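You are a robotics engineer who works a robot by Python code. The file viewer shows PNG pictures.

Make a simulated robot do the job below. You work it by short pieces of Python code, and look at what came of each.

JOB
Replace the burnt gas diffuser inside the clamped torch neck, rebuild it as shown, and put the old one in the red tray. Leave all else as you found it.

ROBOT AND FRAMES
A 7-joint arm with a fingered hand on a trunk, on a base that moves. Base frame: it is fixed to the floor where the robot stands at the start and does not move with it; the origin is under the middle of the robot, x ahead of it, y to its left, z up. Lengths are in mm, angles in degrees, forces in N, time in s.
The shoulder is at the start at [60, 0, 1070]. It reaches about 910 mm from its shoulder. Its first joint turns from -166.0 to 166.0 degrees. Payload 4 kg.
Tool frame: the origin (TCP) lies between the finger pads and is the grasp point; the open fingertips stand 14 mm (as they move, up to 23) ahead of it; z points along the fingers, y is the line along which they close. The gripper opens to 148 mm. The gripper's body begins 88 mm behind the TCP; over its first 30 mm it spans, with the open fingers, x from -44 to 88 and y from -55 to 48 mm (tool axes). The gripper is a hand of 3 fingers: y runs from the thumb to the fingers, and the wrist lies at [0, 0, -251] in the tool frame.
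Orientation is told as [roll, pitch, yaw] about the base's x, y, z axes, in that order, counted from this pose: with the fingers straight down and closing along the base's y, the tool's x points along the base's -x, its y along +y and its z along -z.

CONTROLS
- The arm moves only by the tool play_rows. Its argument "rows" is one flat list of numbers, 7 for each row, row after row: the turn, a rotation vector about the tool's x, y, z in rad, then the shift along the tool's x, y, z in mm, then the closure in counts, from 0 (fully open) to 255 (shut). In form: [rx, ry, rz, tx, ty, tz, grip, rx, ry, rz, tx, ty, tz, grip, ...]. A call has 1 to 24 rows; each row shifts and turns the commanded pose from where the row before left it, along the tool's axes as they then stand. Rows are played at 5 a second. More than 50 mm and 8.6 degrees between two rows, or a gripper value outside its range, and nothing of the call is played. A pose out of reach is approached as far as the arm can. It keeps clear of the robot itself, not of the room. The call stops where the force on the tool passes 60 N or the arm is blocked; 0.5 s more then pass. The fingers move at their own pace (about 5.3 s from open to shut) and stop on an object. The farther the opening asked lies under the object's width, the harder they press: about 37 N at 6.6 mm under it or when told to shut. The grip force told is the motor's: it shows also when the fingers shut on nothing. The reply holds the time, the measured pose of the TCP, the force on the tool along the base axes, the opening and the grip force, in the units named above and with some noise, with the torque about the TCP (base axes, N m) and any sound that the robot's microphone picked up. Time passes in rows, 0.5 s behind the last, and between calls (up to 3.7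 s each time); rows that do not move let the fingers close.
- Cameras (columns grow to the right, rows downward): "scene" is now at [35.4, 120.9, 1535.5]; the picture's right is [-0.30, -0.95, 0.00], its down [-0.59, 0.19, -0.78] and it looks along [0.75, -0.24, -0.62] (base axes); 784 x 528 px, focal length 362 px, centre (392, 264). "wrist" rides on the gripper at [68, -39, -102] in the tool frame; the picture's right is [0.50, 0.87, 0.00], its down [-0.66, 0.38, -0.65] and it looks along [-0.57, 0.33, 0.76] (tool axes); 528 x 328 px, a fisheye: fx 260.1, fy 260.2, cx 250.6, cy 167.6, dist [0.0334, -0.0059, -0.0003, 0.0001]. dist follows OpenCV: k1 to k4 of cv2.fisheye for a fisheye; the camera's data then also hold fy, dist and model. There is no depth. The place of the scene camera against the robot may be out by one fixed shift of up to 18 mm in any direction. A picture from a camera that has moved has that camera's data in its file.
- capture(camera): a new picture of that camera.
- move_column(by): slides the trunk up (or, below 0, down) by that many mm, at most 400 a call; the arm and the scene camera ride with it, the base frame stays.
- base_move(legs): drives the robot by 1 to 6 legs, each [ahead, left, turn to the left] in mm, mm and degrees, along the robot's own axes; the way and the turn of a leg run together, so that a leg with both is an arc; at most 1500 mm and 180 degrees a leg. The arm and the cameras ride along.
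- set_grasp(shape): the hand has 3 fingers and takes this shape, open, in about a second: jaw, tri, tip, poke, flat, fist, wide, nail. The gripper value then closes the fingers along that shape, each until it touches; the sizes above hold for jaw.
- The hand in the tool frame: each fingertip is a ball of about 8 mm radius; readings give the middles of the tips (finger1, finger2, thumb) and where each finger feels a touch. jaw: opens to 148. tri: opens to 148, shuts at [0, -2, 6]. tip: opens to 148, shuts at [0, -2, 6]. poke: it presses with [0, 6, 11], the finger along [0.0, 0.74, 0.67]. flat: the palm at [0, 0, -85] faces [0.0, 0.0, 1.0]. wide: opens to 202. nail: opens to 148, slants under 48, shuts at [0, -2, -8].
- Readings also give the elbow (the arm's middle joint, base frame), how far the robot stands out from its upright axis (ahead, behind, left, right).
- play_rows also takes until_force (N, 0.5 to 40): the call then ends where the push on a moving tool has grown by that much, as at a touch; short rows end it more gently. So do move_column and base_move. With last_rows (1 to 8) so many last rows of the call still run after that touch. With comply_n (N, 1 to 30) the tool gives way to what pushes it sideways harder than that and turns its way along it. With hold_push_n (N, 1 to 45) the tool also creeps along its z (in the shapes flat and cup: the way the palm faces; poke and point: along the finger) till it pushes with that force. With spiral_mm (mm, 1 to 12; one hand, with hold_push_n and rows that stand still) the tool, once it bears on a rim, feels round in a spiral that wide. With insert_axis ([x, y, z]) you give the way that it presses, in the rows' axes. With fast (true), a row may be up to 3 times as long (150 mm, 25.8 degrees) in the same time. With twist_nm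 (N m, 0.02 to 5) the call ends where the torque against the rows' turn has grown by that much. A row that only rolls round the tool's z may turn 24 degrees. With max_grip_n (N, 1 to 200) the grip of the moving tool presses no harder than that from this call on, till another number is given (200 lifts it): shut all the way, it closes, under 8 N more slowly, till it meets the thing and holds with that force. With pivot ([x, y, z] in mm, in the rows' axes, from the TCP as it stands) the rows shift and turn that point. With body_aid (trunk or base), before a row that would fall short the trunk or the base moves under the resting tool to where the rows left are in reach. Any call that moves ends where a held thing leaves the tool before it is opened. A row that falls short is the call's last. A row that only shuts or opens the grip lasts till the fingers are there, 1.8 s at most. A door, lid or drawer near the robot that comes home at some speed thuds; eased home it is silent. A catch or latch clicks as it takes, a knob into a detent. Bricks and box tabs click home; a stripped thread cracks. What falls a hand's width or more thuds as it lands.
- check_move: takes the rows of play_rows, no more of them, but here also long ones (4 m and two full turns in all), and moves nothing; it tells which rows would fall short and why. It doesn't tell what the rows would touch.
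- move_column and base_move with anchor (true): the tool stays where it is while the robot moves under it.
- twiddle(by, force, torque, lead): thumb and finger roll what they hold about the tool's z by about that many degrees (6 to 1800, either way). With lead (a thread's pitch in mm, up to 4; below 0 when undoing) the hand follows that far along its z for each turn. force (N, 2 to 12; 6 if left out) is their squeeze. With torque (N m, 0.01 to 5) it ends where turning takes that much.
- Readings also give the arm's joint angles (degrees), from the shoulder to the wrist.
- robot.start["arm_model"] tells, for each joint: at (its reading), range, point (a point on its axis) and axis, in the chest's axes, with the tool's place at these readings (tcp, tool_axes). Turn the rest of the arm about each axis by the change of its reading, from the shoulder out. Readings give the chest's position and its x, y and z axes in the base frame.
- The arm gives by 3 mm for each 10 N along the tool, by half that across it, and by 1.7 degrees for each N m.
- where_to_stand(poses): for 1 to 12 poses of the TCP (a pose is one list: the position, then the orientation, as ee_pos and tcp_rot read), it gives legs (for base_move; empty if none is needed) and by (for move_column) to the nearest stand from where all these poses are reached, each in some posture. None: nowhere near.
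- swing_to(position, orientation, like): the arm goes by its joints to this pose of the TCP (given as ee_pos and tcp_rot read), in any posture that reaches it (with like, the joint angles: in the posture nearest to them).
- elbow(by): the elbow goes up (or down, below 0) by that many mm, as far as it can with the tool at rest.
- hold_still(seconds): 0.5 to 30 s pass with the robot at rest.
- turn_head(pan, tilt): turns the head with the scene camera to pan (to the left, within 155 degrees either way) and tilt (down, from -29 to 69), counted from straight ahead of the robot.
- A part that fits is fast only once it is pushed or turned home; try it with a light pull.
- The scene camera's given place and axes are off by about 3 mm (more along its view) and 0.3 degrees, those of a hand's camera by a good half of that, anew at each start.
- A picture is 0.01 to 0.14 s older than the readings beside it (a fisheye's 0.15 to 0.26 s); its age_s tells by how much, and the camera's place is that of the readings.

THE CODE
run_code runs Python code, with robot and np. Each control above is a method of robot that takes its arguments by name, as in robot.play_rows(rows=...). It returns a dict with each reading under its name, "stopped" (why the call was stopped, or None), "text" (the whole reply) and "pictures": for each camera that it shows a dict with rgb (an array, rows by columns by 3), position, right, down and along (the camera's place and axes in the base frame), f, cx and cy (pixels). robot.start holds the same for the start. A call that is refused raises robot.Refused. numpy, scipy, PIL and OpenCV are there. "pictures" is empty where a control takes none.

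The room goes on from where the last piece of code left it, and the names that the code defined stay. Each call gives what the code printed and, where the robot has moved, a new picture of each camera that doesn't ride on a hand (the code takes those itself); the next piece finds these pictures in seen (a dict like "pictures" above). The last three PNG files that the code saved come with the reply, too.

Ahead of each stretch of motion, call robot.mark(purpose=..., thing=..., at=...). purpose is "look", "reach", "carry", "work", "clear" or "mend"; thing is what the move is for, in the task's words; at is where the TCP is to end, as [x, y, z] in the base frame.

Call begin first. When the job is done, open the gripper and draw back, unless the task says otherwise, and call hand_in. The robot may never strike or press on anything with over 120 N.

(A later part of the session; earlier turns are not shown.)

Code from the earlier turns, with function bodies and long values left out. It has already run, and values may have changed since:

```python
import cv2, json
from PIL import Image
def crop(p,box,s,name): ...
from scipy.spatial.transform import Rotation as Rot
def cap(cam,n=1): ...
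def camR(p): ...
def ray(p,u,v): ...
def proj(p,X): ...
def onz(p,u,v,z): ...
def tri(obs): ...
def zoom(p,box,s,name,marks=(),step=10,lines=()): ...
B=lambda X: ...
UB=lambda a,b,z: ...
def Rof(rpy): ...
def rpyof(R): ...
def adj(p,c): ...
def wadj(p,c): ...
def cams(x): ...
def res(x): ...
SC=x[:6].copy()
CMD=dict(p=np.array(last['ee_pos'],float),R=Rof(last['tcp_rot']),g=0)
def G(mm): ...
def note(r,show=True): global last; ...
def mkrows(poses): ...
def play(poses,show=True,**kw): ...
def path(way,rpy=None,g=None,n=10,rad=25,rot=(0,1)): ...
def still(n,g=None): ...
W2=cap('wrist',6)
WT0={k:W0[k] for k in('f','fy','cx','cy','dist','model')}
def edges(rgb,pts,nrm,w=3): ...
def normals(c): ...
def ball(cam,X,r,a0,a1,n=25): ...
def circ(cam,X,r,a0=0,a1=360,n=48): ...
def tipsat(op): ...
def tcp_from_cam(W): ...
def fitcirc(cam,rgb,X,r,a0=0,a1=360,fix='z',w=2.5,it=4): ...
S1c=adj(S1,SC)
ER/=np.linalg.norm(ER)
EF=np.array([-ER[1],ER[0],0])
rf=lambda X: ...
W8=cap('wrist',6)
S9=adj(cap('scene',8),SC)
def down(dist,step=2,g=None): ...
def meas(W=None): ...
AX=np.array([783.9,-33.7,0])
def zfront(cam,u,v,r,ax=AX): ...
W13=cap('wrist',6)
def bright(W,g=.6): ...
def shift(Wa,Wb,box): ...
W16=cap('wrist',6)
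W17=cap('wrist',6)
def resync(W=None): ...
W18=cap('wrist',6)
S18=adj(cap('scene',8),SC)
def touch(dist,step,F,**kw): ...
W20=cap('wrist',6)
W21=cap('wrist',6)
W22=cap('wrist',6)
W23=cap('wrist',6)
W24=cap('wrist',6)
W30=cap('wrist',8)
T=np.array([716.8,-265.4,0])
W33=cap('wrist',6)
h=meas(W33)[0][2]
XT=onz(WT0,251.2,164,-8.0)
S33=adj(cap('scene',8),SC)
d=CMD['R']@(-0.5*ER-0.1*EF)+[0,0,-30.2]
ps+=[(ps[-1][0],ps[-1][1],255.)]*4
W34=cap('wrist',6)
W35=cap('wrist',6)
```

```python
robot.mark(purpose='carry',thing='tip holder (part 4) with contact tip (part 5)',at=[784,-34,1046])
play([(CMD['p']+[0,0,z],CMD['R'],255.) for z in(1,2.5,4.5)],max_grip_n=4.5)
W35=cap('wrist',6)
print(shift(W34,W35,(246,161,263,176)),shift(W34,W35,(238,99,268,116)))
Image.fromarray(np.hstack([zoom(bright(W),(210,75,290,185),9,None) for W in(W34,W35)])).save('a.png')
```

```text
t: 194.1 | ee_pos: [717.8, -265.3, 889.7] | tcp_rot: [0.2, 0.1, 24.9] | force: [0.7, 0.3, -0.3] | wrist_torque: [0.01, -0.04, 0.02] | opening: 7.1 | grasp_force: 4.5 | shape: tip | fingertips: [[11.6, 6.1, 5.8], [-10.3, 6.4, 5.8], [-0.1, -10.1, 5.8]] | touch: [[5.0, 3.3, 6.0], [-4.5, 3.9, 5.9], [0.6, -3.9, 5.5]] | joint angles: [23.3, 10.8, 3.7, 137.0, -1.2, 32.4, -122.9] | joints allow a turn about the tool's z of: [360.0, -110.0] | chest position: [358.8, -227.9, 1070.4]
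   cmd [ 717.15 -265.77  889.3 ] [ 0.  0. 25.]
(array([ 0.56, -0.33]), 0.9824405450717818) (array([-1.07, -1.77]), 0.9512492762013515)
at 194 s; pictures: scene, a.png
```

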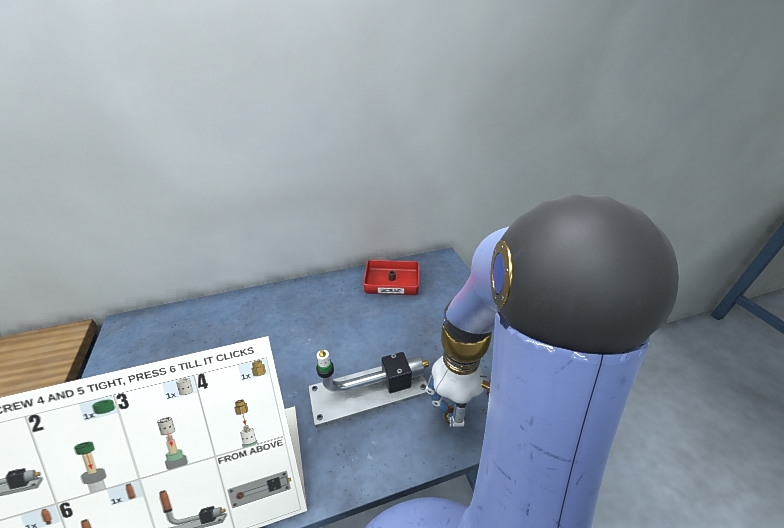

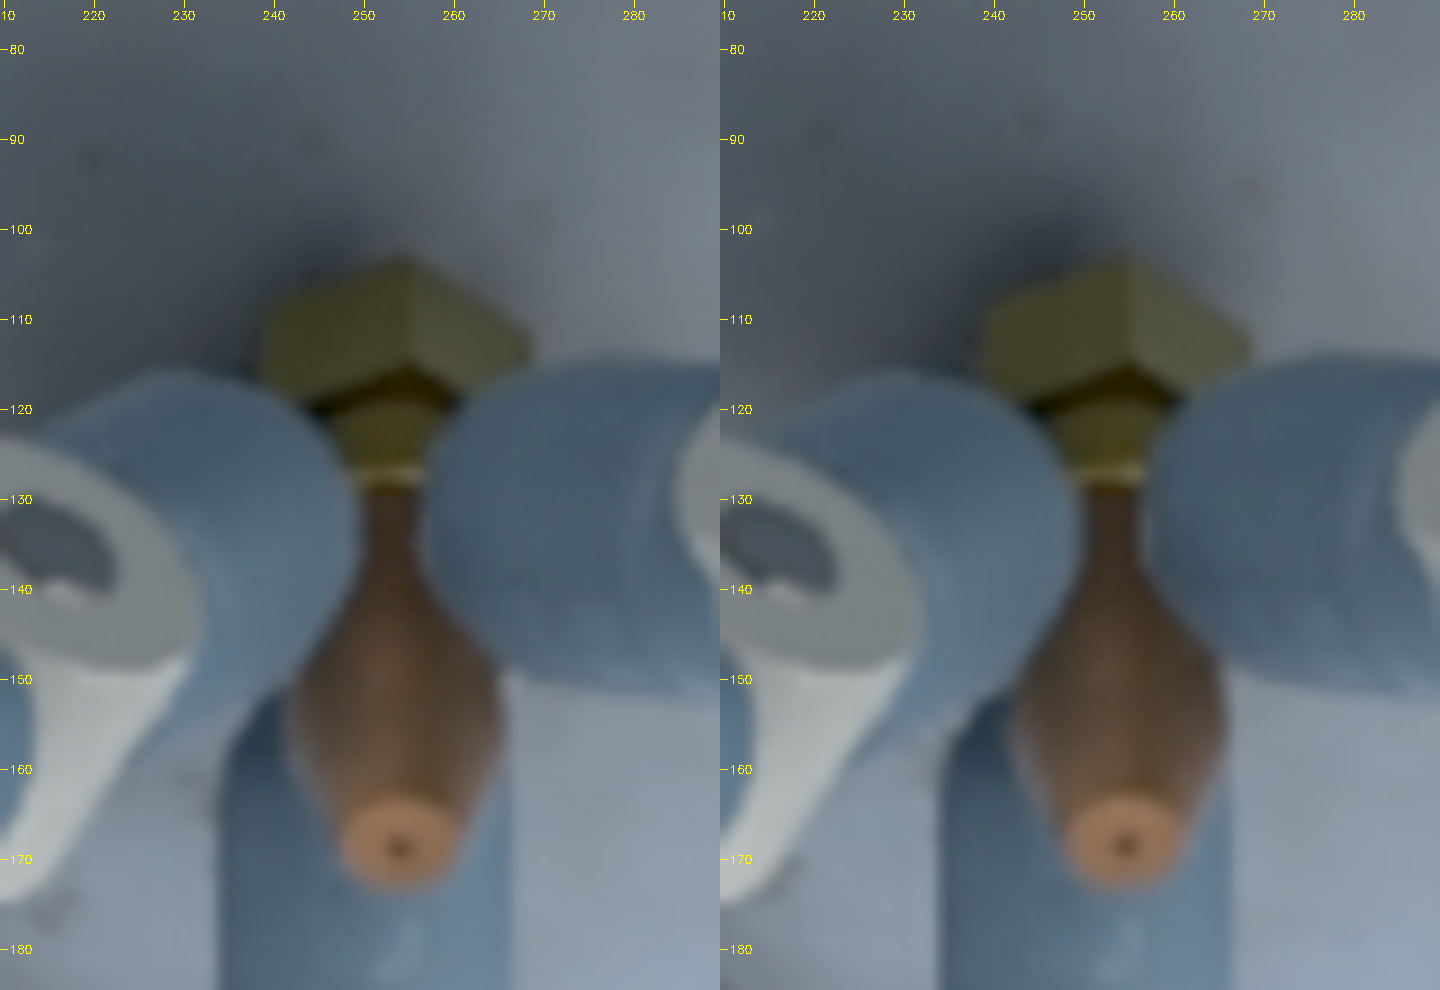

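```python
T=np.array([787.0,-37.0,0])
ps=path([CMD['p']+[0,0,105],[772,-85,1078],T+[0,0,1078],T+[0,0,1054.5]],[0,0,66],n=16,rad=40,rot=(.1,.85))
play(ps)
W36=cap('wrist',8);print(tcp_from_cam(W36));h=meas(W36)[0][2]
zoom(bright(W36,.8),(205,50,300,185),9,'a.png')
S36=adj(cap('scene',8),SC);Image.fromarray(np.hstack([zoom(S,(300,322,345,385),14,None,step=5,lines=[proj(S,[AX+[0,0,950],AX+[0,0,1075]])]) for S in(S9,S36)])).save('b.png')
```

```text
t: 197.7 | ee_pos: [784.7, -37.4, 1055.4] | tcp_rot: [0.1, 0.1, 65.8] | force: [-0.6, -0.1, -0.8] | wrist_torque: [0.0, -0.01, 0.0] | opening: 7.2 | grasp_force: 4.8 | shape: tip | fingertips: [[10.6, 7.1, 6.2], [-11.0, 7.5, 6.5], [-0.1, -10.1, 5.8]] | touch: [[4.7, 3.9, 5.7], [-4.7, 3.5, 6.0], [0.8, -3.7, 6.4]] | joint angles: [3.0, 11.2, 21.3, 101.8, -4.4, 68.0, -125.6] | joints allow a turn about the tool's z of: [300.0, -50.0] | chest position: [358.9, -227.9, 1070.4]
   cmd [ 787.   -37.  1054.5] [ 0.  0. 66.]
(array([ 785.64,  -34.87, 1055.15]), array([ 0.1 ,  0.1 , 65.83]))
at 198 s; pictures: scene, a.png, b.png
```

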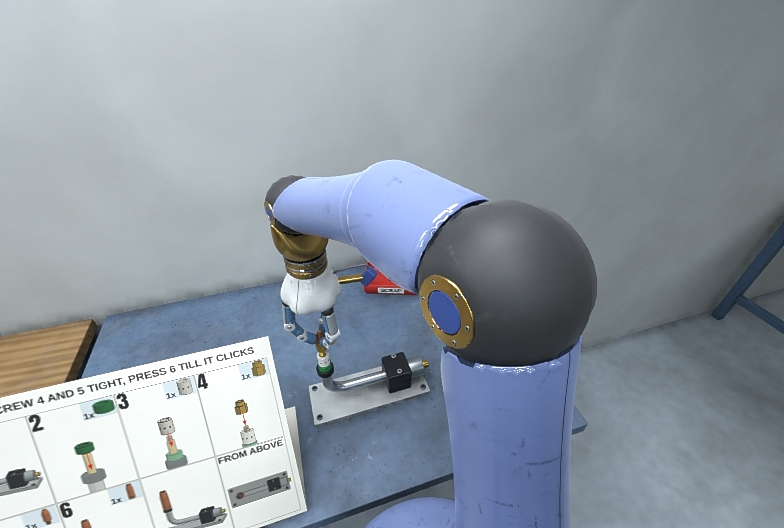

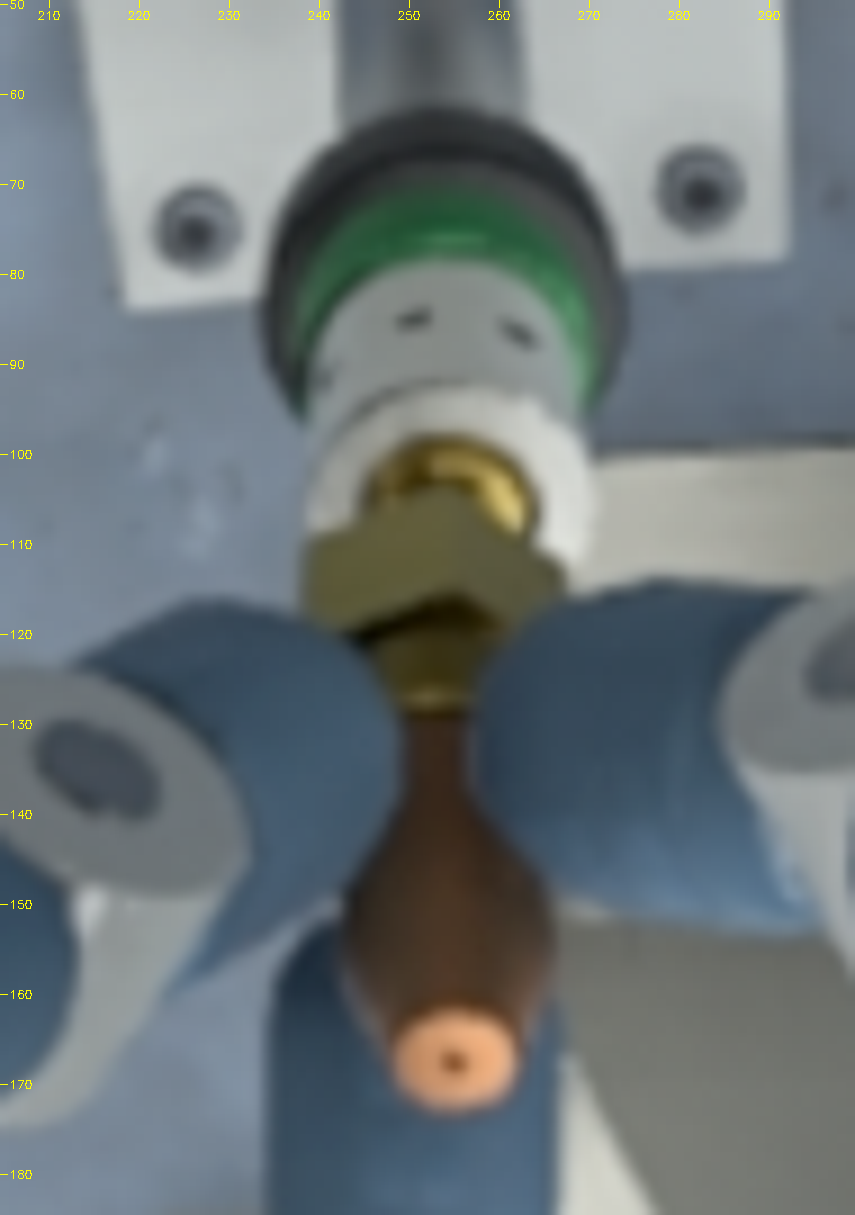

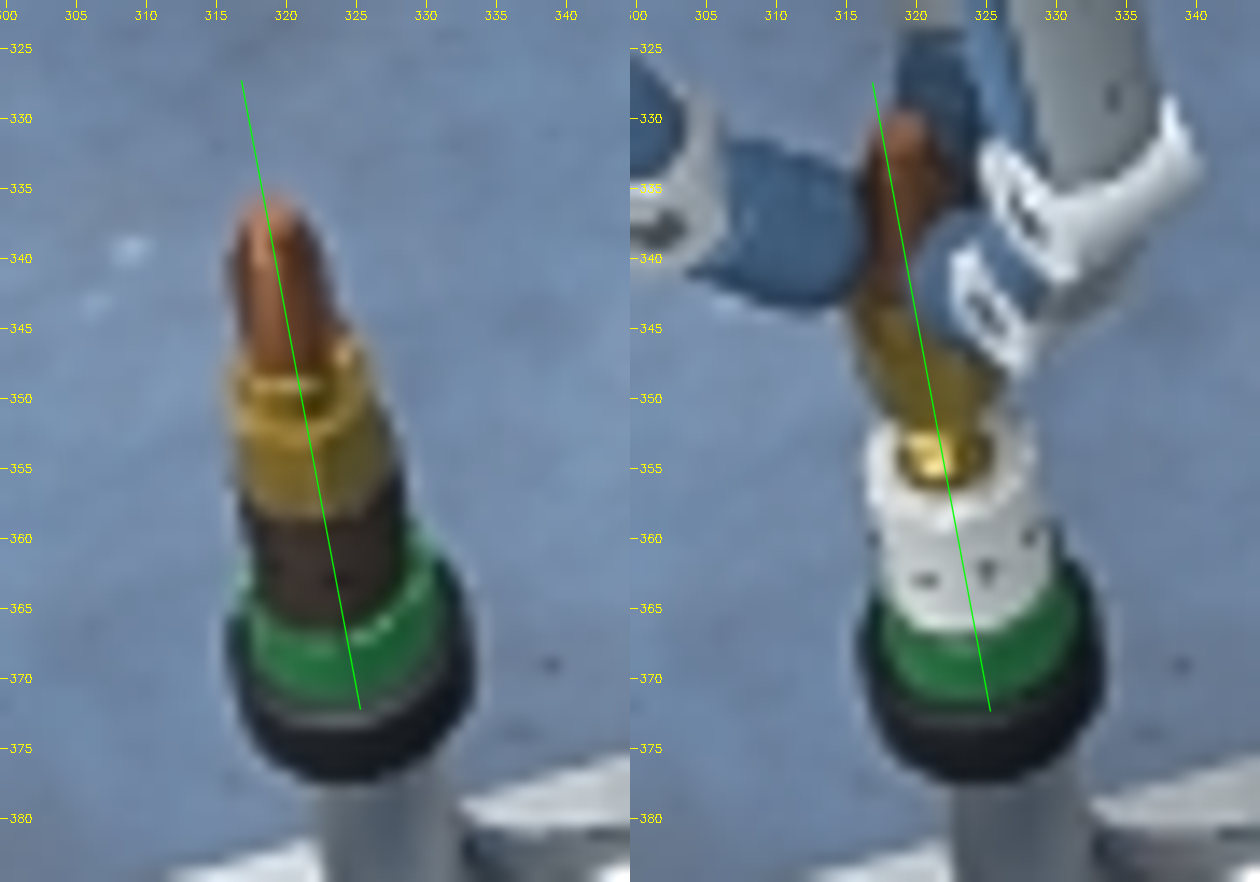

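```python
Xd,r,e=fitcirc(WT0,W36['rgb'],onz(WT0,254.8,106,h-1003.8),6.45,a0=-120,a1=60,w=1.5);print('diffuser bore',rf(Xd),r,e)
Xd2,r2,e=fitcirc(WT0,W36['rgb'],onz(WT0,254.8,106,h-1003.8),10.5,a0=-120,a1=60,w=1.5);print('diffuser outer',rf(Xd2),r2,e)
def hexc(vs,z):
    A=[onz(WT0,u,v,z) for u,v in vs];return rf(A[0]+A[2]-A[1]),np.linalg.norm(A[0]-A[2])/np.sqrt(3),[rf(a) for a in A]
print('now',hexc([(238.7,110),(254.7,103.2),(267.3,113)],36.2),rf(onz(WT0,255,167.4,-8.8)))
print('W20',hexc([(237.2,107.8),(252.5,100.5),(265.8,109.8)],36),rf(onz(WT0,250.3,165.4,-9)))
for k,W,hh in(('W13',W13,1042.05),('W17',W17,1051.25),('W21',W21,1029.4),('W22',W22,1000.6),('W23',W23,1000.8),('W24',W24,1041.3),('W30',W30,1039.9),('W36',W36,h)):
    X,r,e=fitcirc(WT0,W['rgb'],[0,0,hh-956]+(3*ER if k=='W36' else 0*ER),16.5,a0=-100,a1=40,w=2.5);print(k,'collar',rf(X),r,'near edge',rf(X)[1]-r)
Image.fromarray(np.hstack([zoom(bright(W),(228,88,280,135),14,None,step=5) for W in(W20,W36)])).save('a.png')
```

```text
diffuser bore [ 2.51  1.08 51.48] 6.910074126706536 0.09574534690137251
diffuser outer [ 3.23  1.39 51.48] 10.55797938685683 0.10530581274737298
now (array([ 0.57,  1.73, 36.2 ]), np.float64(9.9828551346453), [array([-7.08, -4.84, 36.2 ]), array([ 2.45, -9.38, 36.2 ]), array([10.09, -2.81, 36.2 ])]) [ 2.1   1.67 -8.8 ]
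W20 (array([ 0.04, -0.29, 36.  ]), np.float64(9.861069512974645), [array([-7.92, -6.45, 36.  ]), array([  1.14, -11.25,  36.  ]), array([ 9.1, -5.1, 36. ])]) [-0.13  0.26 -9.  ]
W13 collar [-0.23 -1.18 86.05] 15.416640465039285 near edge -16.59644653341622
W17 collar [-0.55  0.55 95.25] 15.445179565109397 near edge -14.895392116540432
W21 collar [-0.88 -2.54 73.4 ] 15.288580940939806 near edge -17.83124200088104
W22 collar [ 0.38 -1.07 44.6 ] 15.539569551016184 near edge -16.61179203619896
W23 collar [-0.17 -0.34 44.8 ] 15.708941867712175 near edge -16.05372288066105
W24 collar [-0.19 -0.08 85.3 ] 15.542555548155377 near edge -15.619088004298568
W30 collar [-0.26 -1.96 83.9 ] 15.396127248967568 near edge -17.3585087339907
W36 collar [ 2.5   0.28 99.28] 15.509175381243866 near edge -15.225665046762067
at 198 s; pictures: a.png
```

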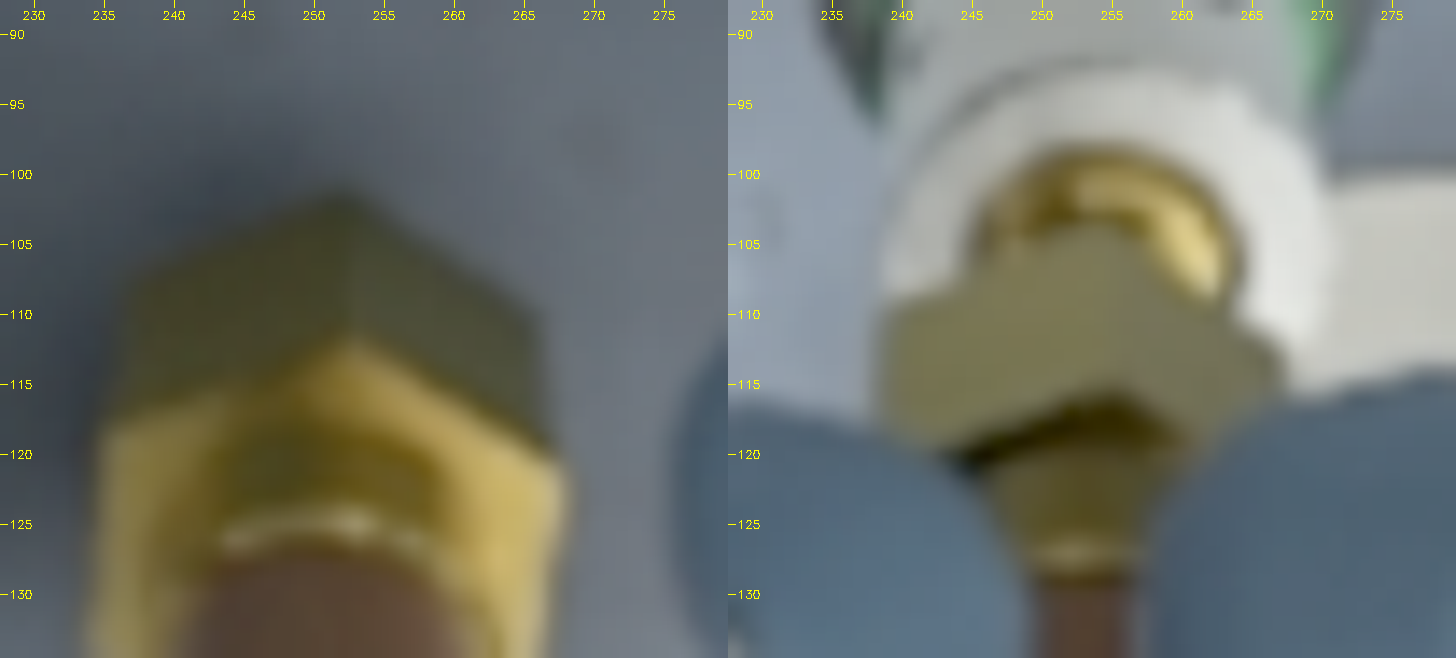

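```python
p0=CMD['p']+CMD['R']@(1.8*ER+0.2*EF)
ps=[(p0-[0,0,z],CMD['R'],255.) for z in(1,2.5,4,5.5,7,8.5,10,11.5,13,14.5)]
r=play(ps,until_force=2.0)
W37=cap('wrist',8);print(tcp_from_cam(W37))
if r['stopped']: CMD['p'][2]=meas(W37)[0][2]
zoom(bright(W37,.8),(205,50,300,185),9,'a.png')
S37=adj(cap('scene',8),SC);Image.fromarray(np.hstack([zoom(S,(300,322,345,385),14,None,step=5,lines=[proj(S,[AX+[0,0,950],AX+[0,0,1075]])]) for S in(S9,S37)])).save('b.png')
```

```text
STOPPED stopped in row 8: the force on the tool changed by as much as was asked; the commanded pose now lies on the row's line, as far along as the tool got
t: 199.9 | ee_pos: [785.1, -36.7, 1045.6] | tcp_rot: [0.1, 0.1, 65.8] | force: [0.6, 1.9, -1.1] | wrist_torque: [0.02, -0.03, -0.02] | opening: 7.2 | grasp_force: 3.8 | shape: tip | fingertips: [[11.1, 6.2, 5.6], [-12.6, 7.5, 6.0], [-0.1, -10.1, 5.8]] | touch: [[4.7, 3.8, 5.9], [-6.3, 4.8, 5.0], [0.4, -3.7, 6.1]] | joint angles: [2.9, 11.5, 21.3, 103.2, -4.5, 66.3, -125.4] | joints allow a turn about the tool's z of: [300.0, -50.0] | chest position: [358.9, -227.6, 1070.3] | stopped in row 8: the force on the tool changed by as much as was asked; the commanded pose now lies on the row's line, as far along as the tool got
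   cmd [ 785.19  -36.99 1040.  ] [ 0.  0. 66.]
(array([ 784.38,  -34.03, 1047.08]), array([ 0.15,  0.02, 65.93]))
at 200 s; pictures: scene, a.png, b.png
```

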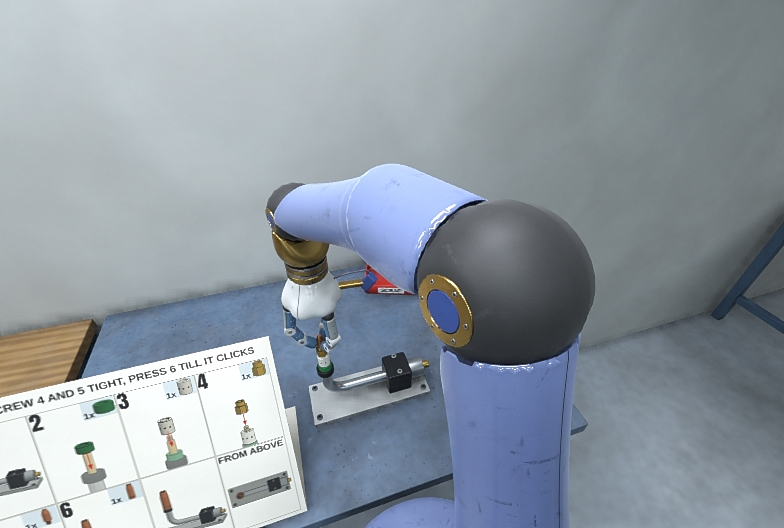

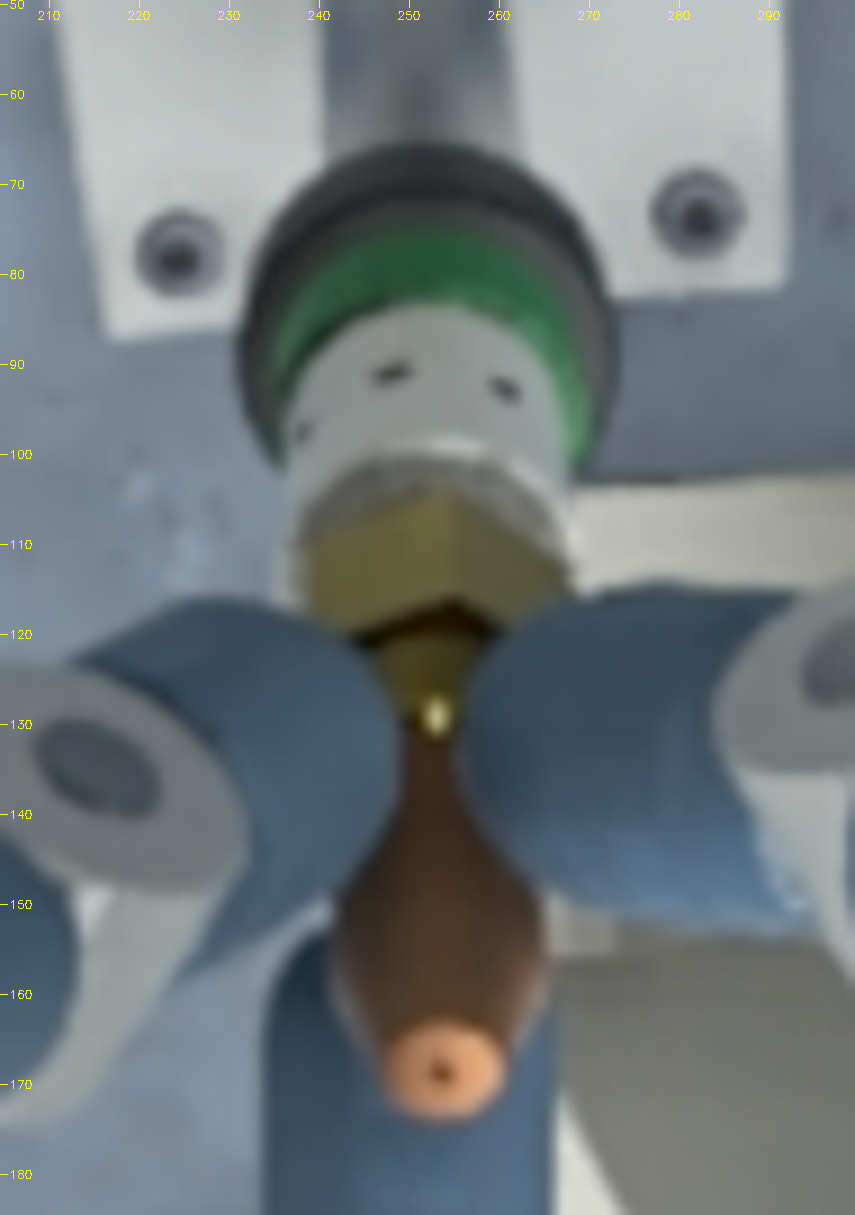

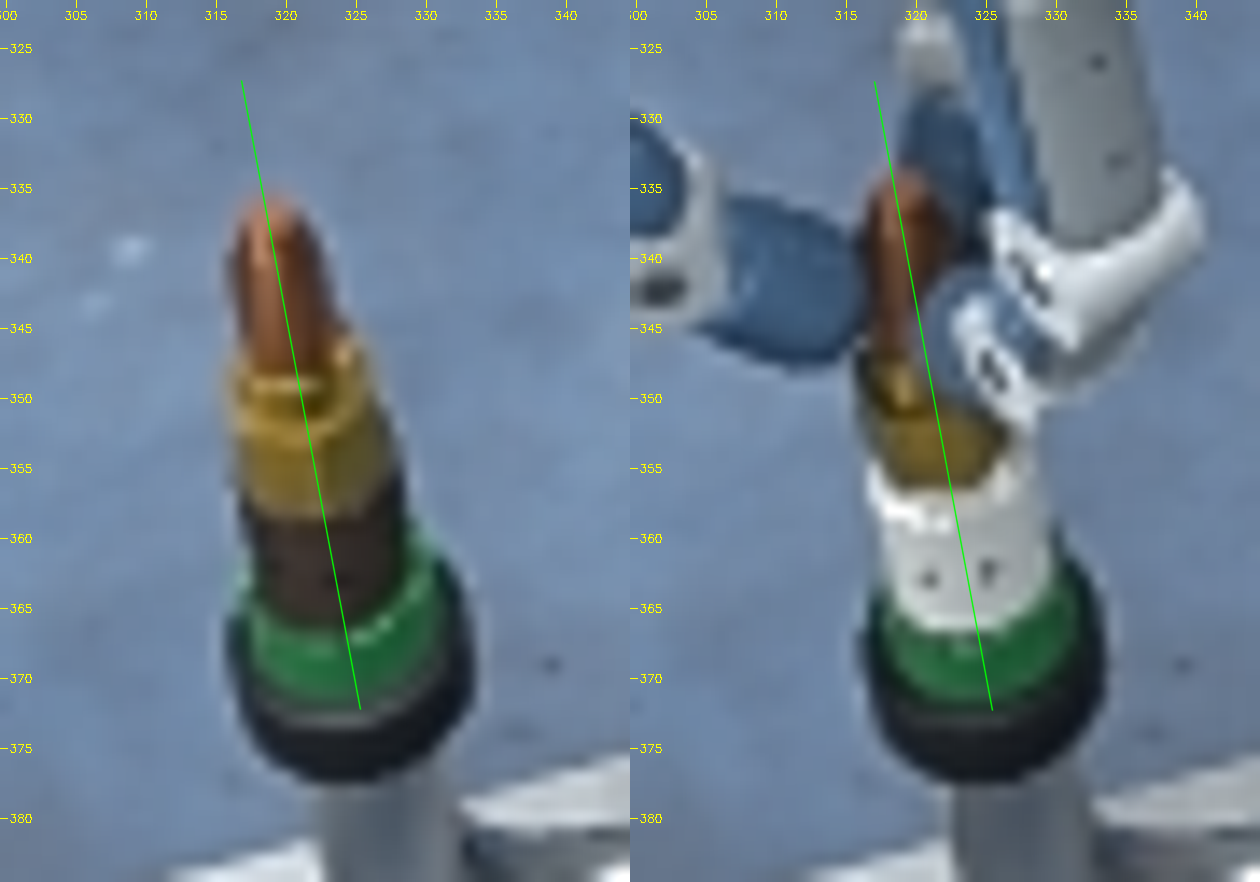

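```python
c,e=tri([(W2,298.5,244),(W8,295.3,225.8),(S1c,267.5,335.5)]);print('card corner',c,e)
assert c[2]<1116
def roll(deg,g,step=22,ramp=True):
    # deg>0: clockwise seen from above
    n=int(np.ceil(abs(deg)/step))+(1 if ramp else 0);w=np.ones(n)
    if ramp and n>2: w[0]=w[-1]=.5
    a=np.cumsum(w)/w.sum()*deg
    return [(CMD['p'].copy(),CMD['R']@Rot.from_euler('z',x,degrees=True).as_matrix(),g) for x in a]
robot.mark(purpose='work',thing='tip holder (part 4)',at=[784,-34,1041])
p0,Rc=CMD['p'].copy(),CMD['R'].copy();d=Rc@(1.0*ER+1.3*EF)
first=[(p0+d*f,Rc@Rot.from_euler('z',a,degrees=True).as_matrix(),255.) for f,a in((.5,3),(1,10))]
CMD['p'],CMD['R']=first[-1][0],first[-1][1];ps=first+roll(200,255.,step=15);CMD['p'],CMD['R']=p0,Rc
r=play(ps,hold_push_n=2.5,twist_nm=0.08)
W38=cap('wrist',8);print(tcp_from_cam(W38))
zoom(bright(W38,.8),(205,50,300,185),9,'a.png')
S38=adj(cap('scene',8),SC);Image.fromarray(np.hstack([zoom(S,(300,322,345,385),14,None,step=5,lines=[proj(S,[AX+[0,0,950],AX+[0,0,1075]])]) for S in(S9,S38)])).save('b.png')
```

```text
card corner [ 741.97   32.07 1113.92] [array([ 0.6, -0.9]), array([-0.1,  0.3]), array([-0.2, -0.3])]
t: 203.7 | ee_pos: [781.6, -33.1, 1044.4] | tcp_rot: [0.0, -0.1, -144.1] | force: [-1.3, 4.2, 0.8] | wrist_torque: [0.03, 0.04, 0.0] | opening: 9.0 | grasp_force: 4.4 | shape: tip | fingertips: [[11.6, 4.9, 5.1], [-10.8, 6.6, 4.6], [0.4, -10.7, 6.3]] | touch: [[4.4, 2.7, 5.0], [-4.8, 4.0, 4.2], [-0.7, -4.7, 6.8]] | joint angles: [-16.3, 10.7, -0.4, 103.6, 0.3, 65.7, 80.5] | joints allow a turn about the tool's z of: [90.0, -260.0] | chest position: [358.8, -227.4, 1070.4]
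   cmd [ 784.06  -35.8  1046.34] [   0.    0. -144.]
(array([ 782.42,  -33.6 , 1044.  ]), array([  -0.23,   -0.05, -144.  ]))
at 204 s; pictures: scene, a.png, b.png
```

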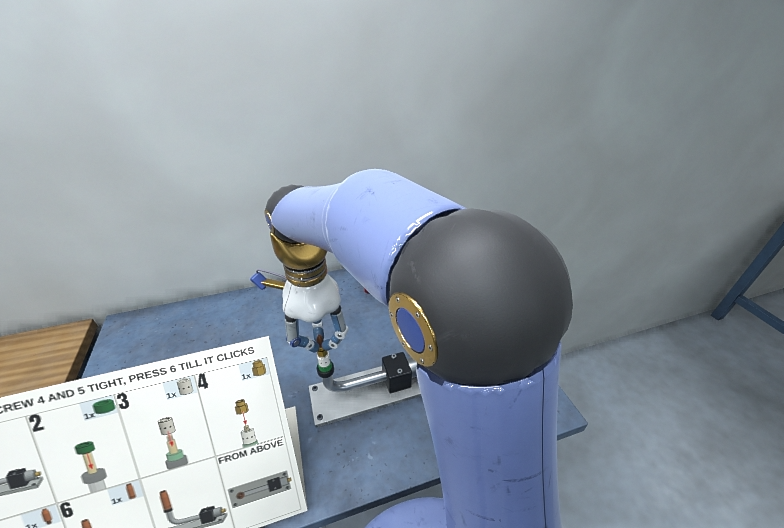

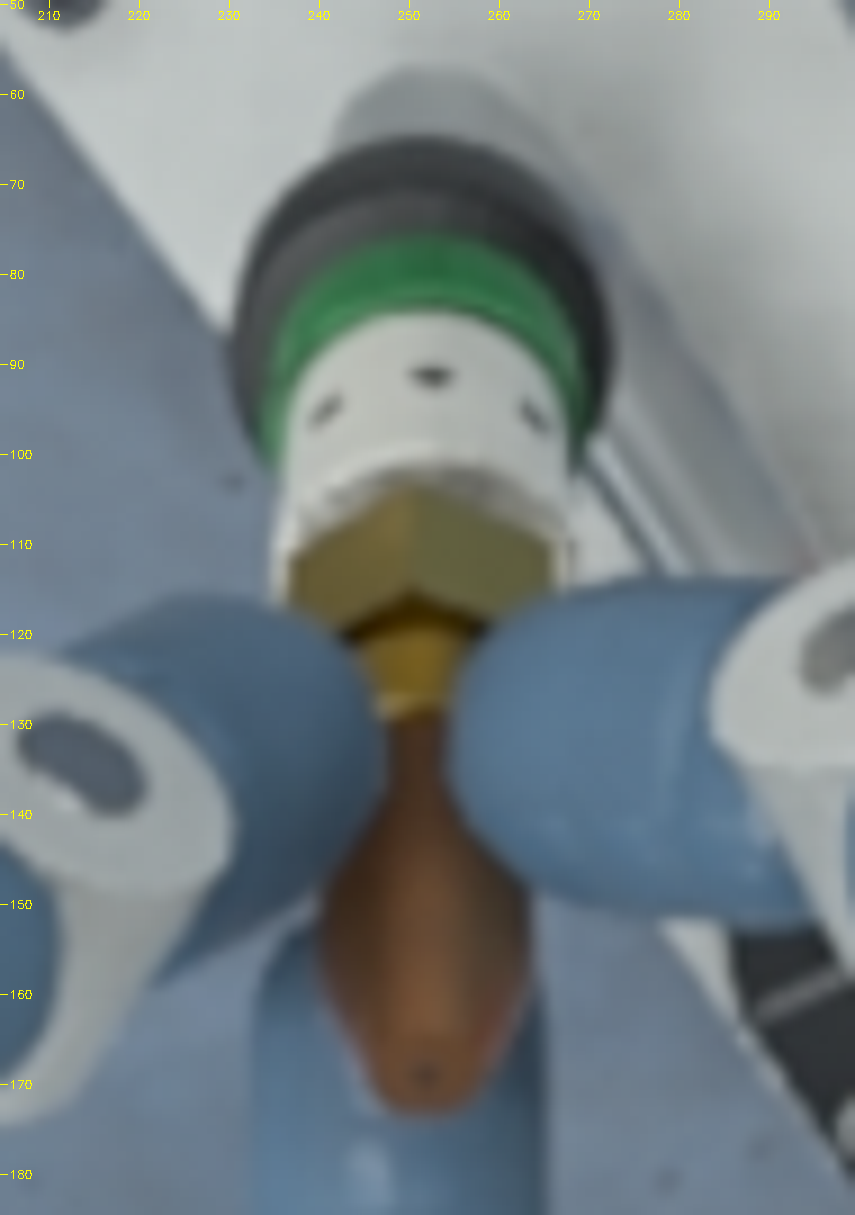

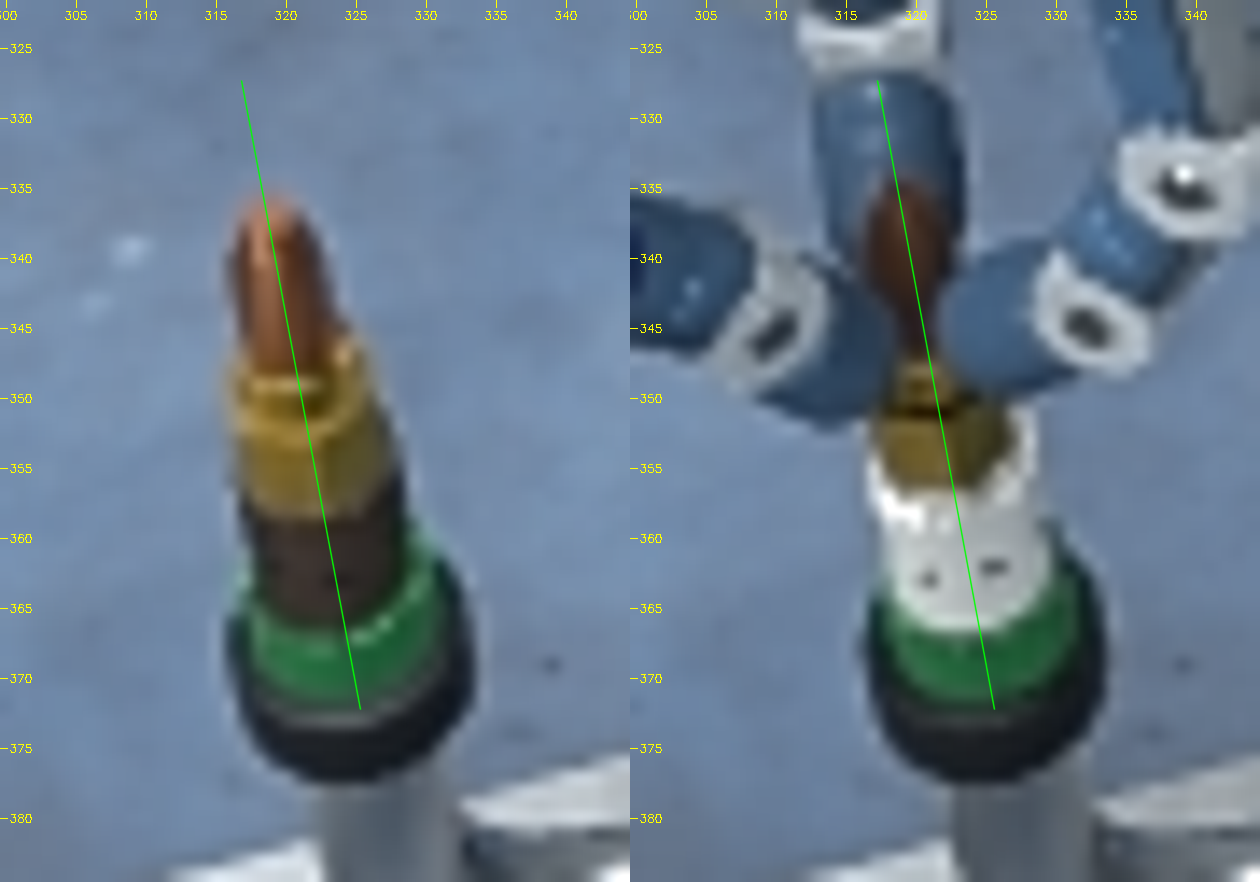

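```python
CMD['p'][2]=1044.0
def back(deg):
    return play(still(1,G(22))+roll(-deg,G(22),step=23))
def tipuv(W,u0=251,v0=165,w=9):
    g=cv2.cvtColor(W['rgb'],cv2.COLOR_RGB2GRAY).astype(np.float32);d=cv2.GaussianBlur(g,(0,0),2.2)-cv2.GaussianBlur(g,(0,0),.9)
    d=d*(W['rgb'][...,0].astype(int)-W['rgb'][...,2]>15)*cv2.GaussianBlur(g,(0,0),3)**2
    s=cv2.resize(d[v0-w:v0+w,u0-w:u0+w].astype(np.float32),None,fx=10,fy=10,interpolation=cv2.INTER_CUBIC);j,i=np.unravel_index(s.argmax(),s.shape)
    return u0-w+(i+.5)/10-.5,v0-w+(j+.5)/10-.5
back(230)
W39=cap('wrist',8);print(tcp_from_cam(W39),tipuv(W39),tipuv(W13))
zoom(bright(W39,.8),(205,50,300,185),9,'a.png')
```

```text
t: 208.2 | ee_pos: [783.4, -35.0, 1042.2] | tcp_rot: [0.2, 0.1, 86.1] | force: [0.6, 0.6, -0.3] | wrist_torque: [-0.01, -0.06, 0.0] | opening: 21.9 | grasp_force: 0.1 | shape: tip | fingertips: [[15.8, 10.3, 5.8], [-15.4, 9.0, 6.5], [-0.1, -19.0, 6.0]] | joint angles: [4.9, 11.7, 23.8, 103.6, -5.1, 65.9, -145.0] | joints allow a turn about the tool's z of: [320.0, -30.0] | chest position: [358.8, -227.9, 1070.4]
   cmd [ 784.06  -35.8  1044.  ] [ 0.  0. 86.]
(array([ 782.9 ,  -33.86, 1043.13]), array([ 0.22, -0.06, 86.13])) (np.float64(250.45), np.float64(170.35)) (np.float64(251.35), np.float64(163.25))
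at 208 s; pictures: scene, a.png
```

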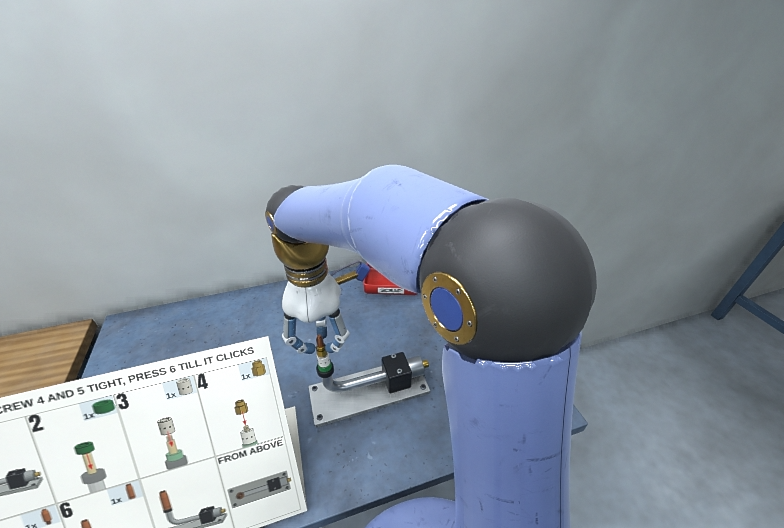

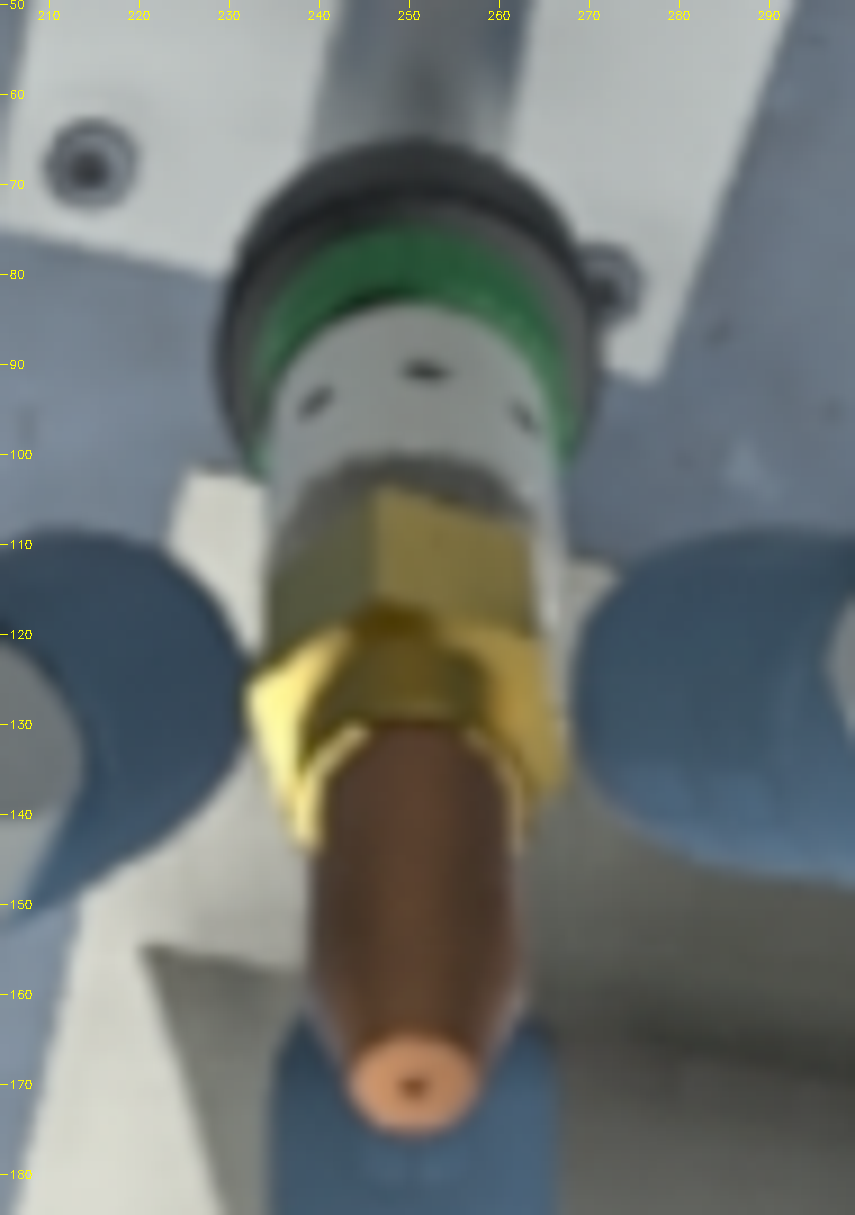

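```python
def collar_v(W):
    X,r,e=fitcirc(WT0,W['rgb'],[0,0,88],15.5,a0=-100,a1=40,w=2.5);return rf(X)[0],rf(X)[1]-r
def gap(W,h):
    # height of the tip's top over where it stood at the start
    X,r,e=fitcirc(WT0,W['rgb'],[0,0,h-956],15.5,a0=-100,a1=40,w=2.5);ef=rf(X)[1]-r+16.9;u,v=tipuv(W);d=ray(WT0,u,v)
    z=(WT0['position']+d*(ef-WT0['position']@EF)/(d@EF))[2];return round(h-z-1049.5,2),'off',round(rf(X)[0],2),round(ef,2),'uv',round(u,1),round(v,1)
print(gap(W13,1042.05),gap(W16,1045),gap(W39,1042.7))
def stroke(deg,dz=0,F=5,tw=0.07,push=1.5,step=20):
    p=CMD['p']+[0,0,dz]
    play([(p,CMD['R'],G(22))]*(1 if dz else 0)+[(p,CMD['R'],255.)]*2,max_grip_n=F,show=False)
    R1=CMD['R'].copy();r=play(roll(deg,255.,step=step),hold_push_n=push,twist_nm=tw)
    m=meas();CMD['p'][2]=m[0][2]
    if r['stopped']: CMD['R']=Rof([0,0,r['tcp_rot'][2]])
    return r
r=stroke(290,dz=2.8)
W40=cap('wrist',6)
if not r['stopped']: back(290)
W41=cap('wrist',8);print(tcp_from_cam(W41),gap(W41,meas(W41)[0][2]))
Image.fromarray(np.hstack([zoom(bright(W,.8),(220,55,285,180),8,None) for W in(W39,W40,W41)])).save('a.png')
```

```text
(np.float64(-0.08), 'off', np.float64(-0.23), np.float64(0.31), 'uv', np.float64(251.4), np.float64(163.2)) (np.float64(2.4), 'off', np.float64(-0.93), np.float64(0.76), 'uv', np.float64(250.8), np.float64(163.4)) (np.float64(5.42), 'off', np.float64(-0.48), np.float64(0.53), 'uv', np.float64(250.4), np.float64(170.4))
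t: 213.8 | ee_pos: [783.9, -35.0, 1043.3] | tcp_rot: [0.2, -0.2, 155.8] | force: [0.7, 3.1, 1.3] | wrist_torque: [0.02, -0.04, 0.07] | opening: 9.0 | grasp_force: 4.8 | shape: tip | fingertips: [[10.5, 5.0, 5.1], [-10.4, 6.0, 5.0], [-0.6, -12.1, 6.3]] | touch: [[4.1, 1.9, 5.4], [-6.3, 2.6, 5.2], [0.4, -5.6, 6.6]] | joint angles: [-21.6, 10.9, -6.5, 103.4, 1.3, 66.0, 139.4] | joints allow a turn about the tool's z of: [30.0, -320.0] | chest position: [358.8, -227.6, 1070.4]
   cmd [ 784.06  -35.8  1046.8 ] [  0.   0. 156.]
t: 218.3 | ee_pos: [784.1, -34.4, 1042.4] | tcp_rot: [0.1, 0.2, 86.3] | force: [0.8, -0.3, 0.1] | wrist_torque: [0.0, -0.03, -0.01] | opening: 21.8 | grasp_force: 0.0 | shape: tip | fingertips: [[15.2, 9.1, 5.8], [-17.5, 9.2, 5.8], [-0.1, -18.8, 5.8]] | joint angles: [4.9, 11.8, 23.9, 103.6, -5.3, 66.0, -145.0] | joints allow a turn about the tool's z of: [320.0, -30.0] | chest position: [358.9, -227.8, 1070.4]
   cmd [ 784.06  -35.8  1043.57] [ 0.  0. 86.]
(array([ 782.51,  -35.49, 1042.63]), array([ 0.25,  0.2 , 86.38])) (np.float64(3.84), 'off', np.float64(-0.7), np.float64(1.07), 'uv', np.float64(249.8), np.float64(169.2))
at 218 s; pictures: scene, a.png
```

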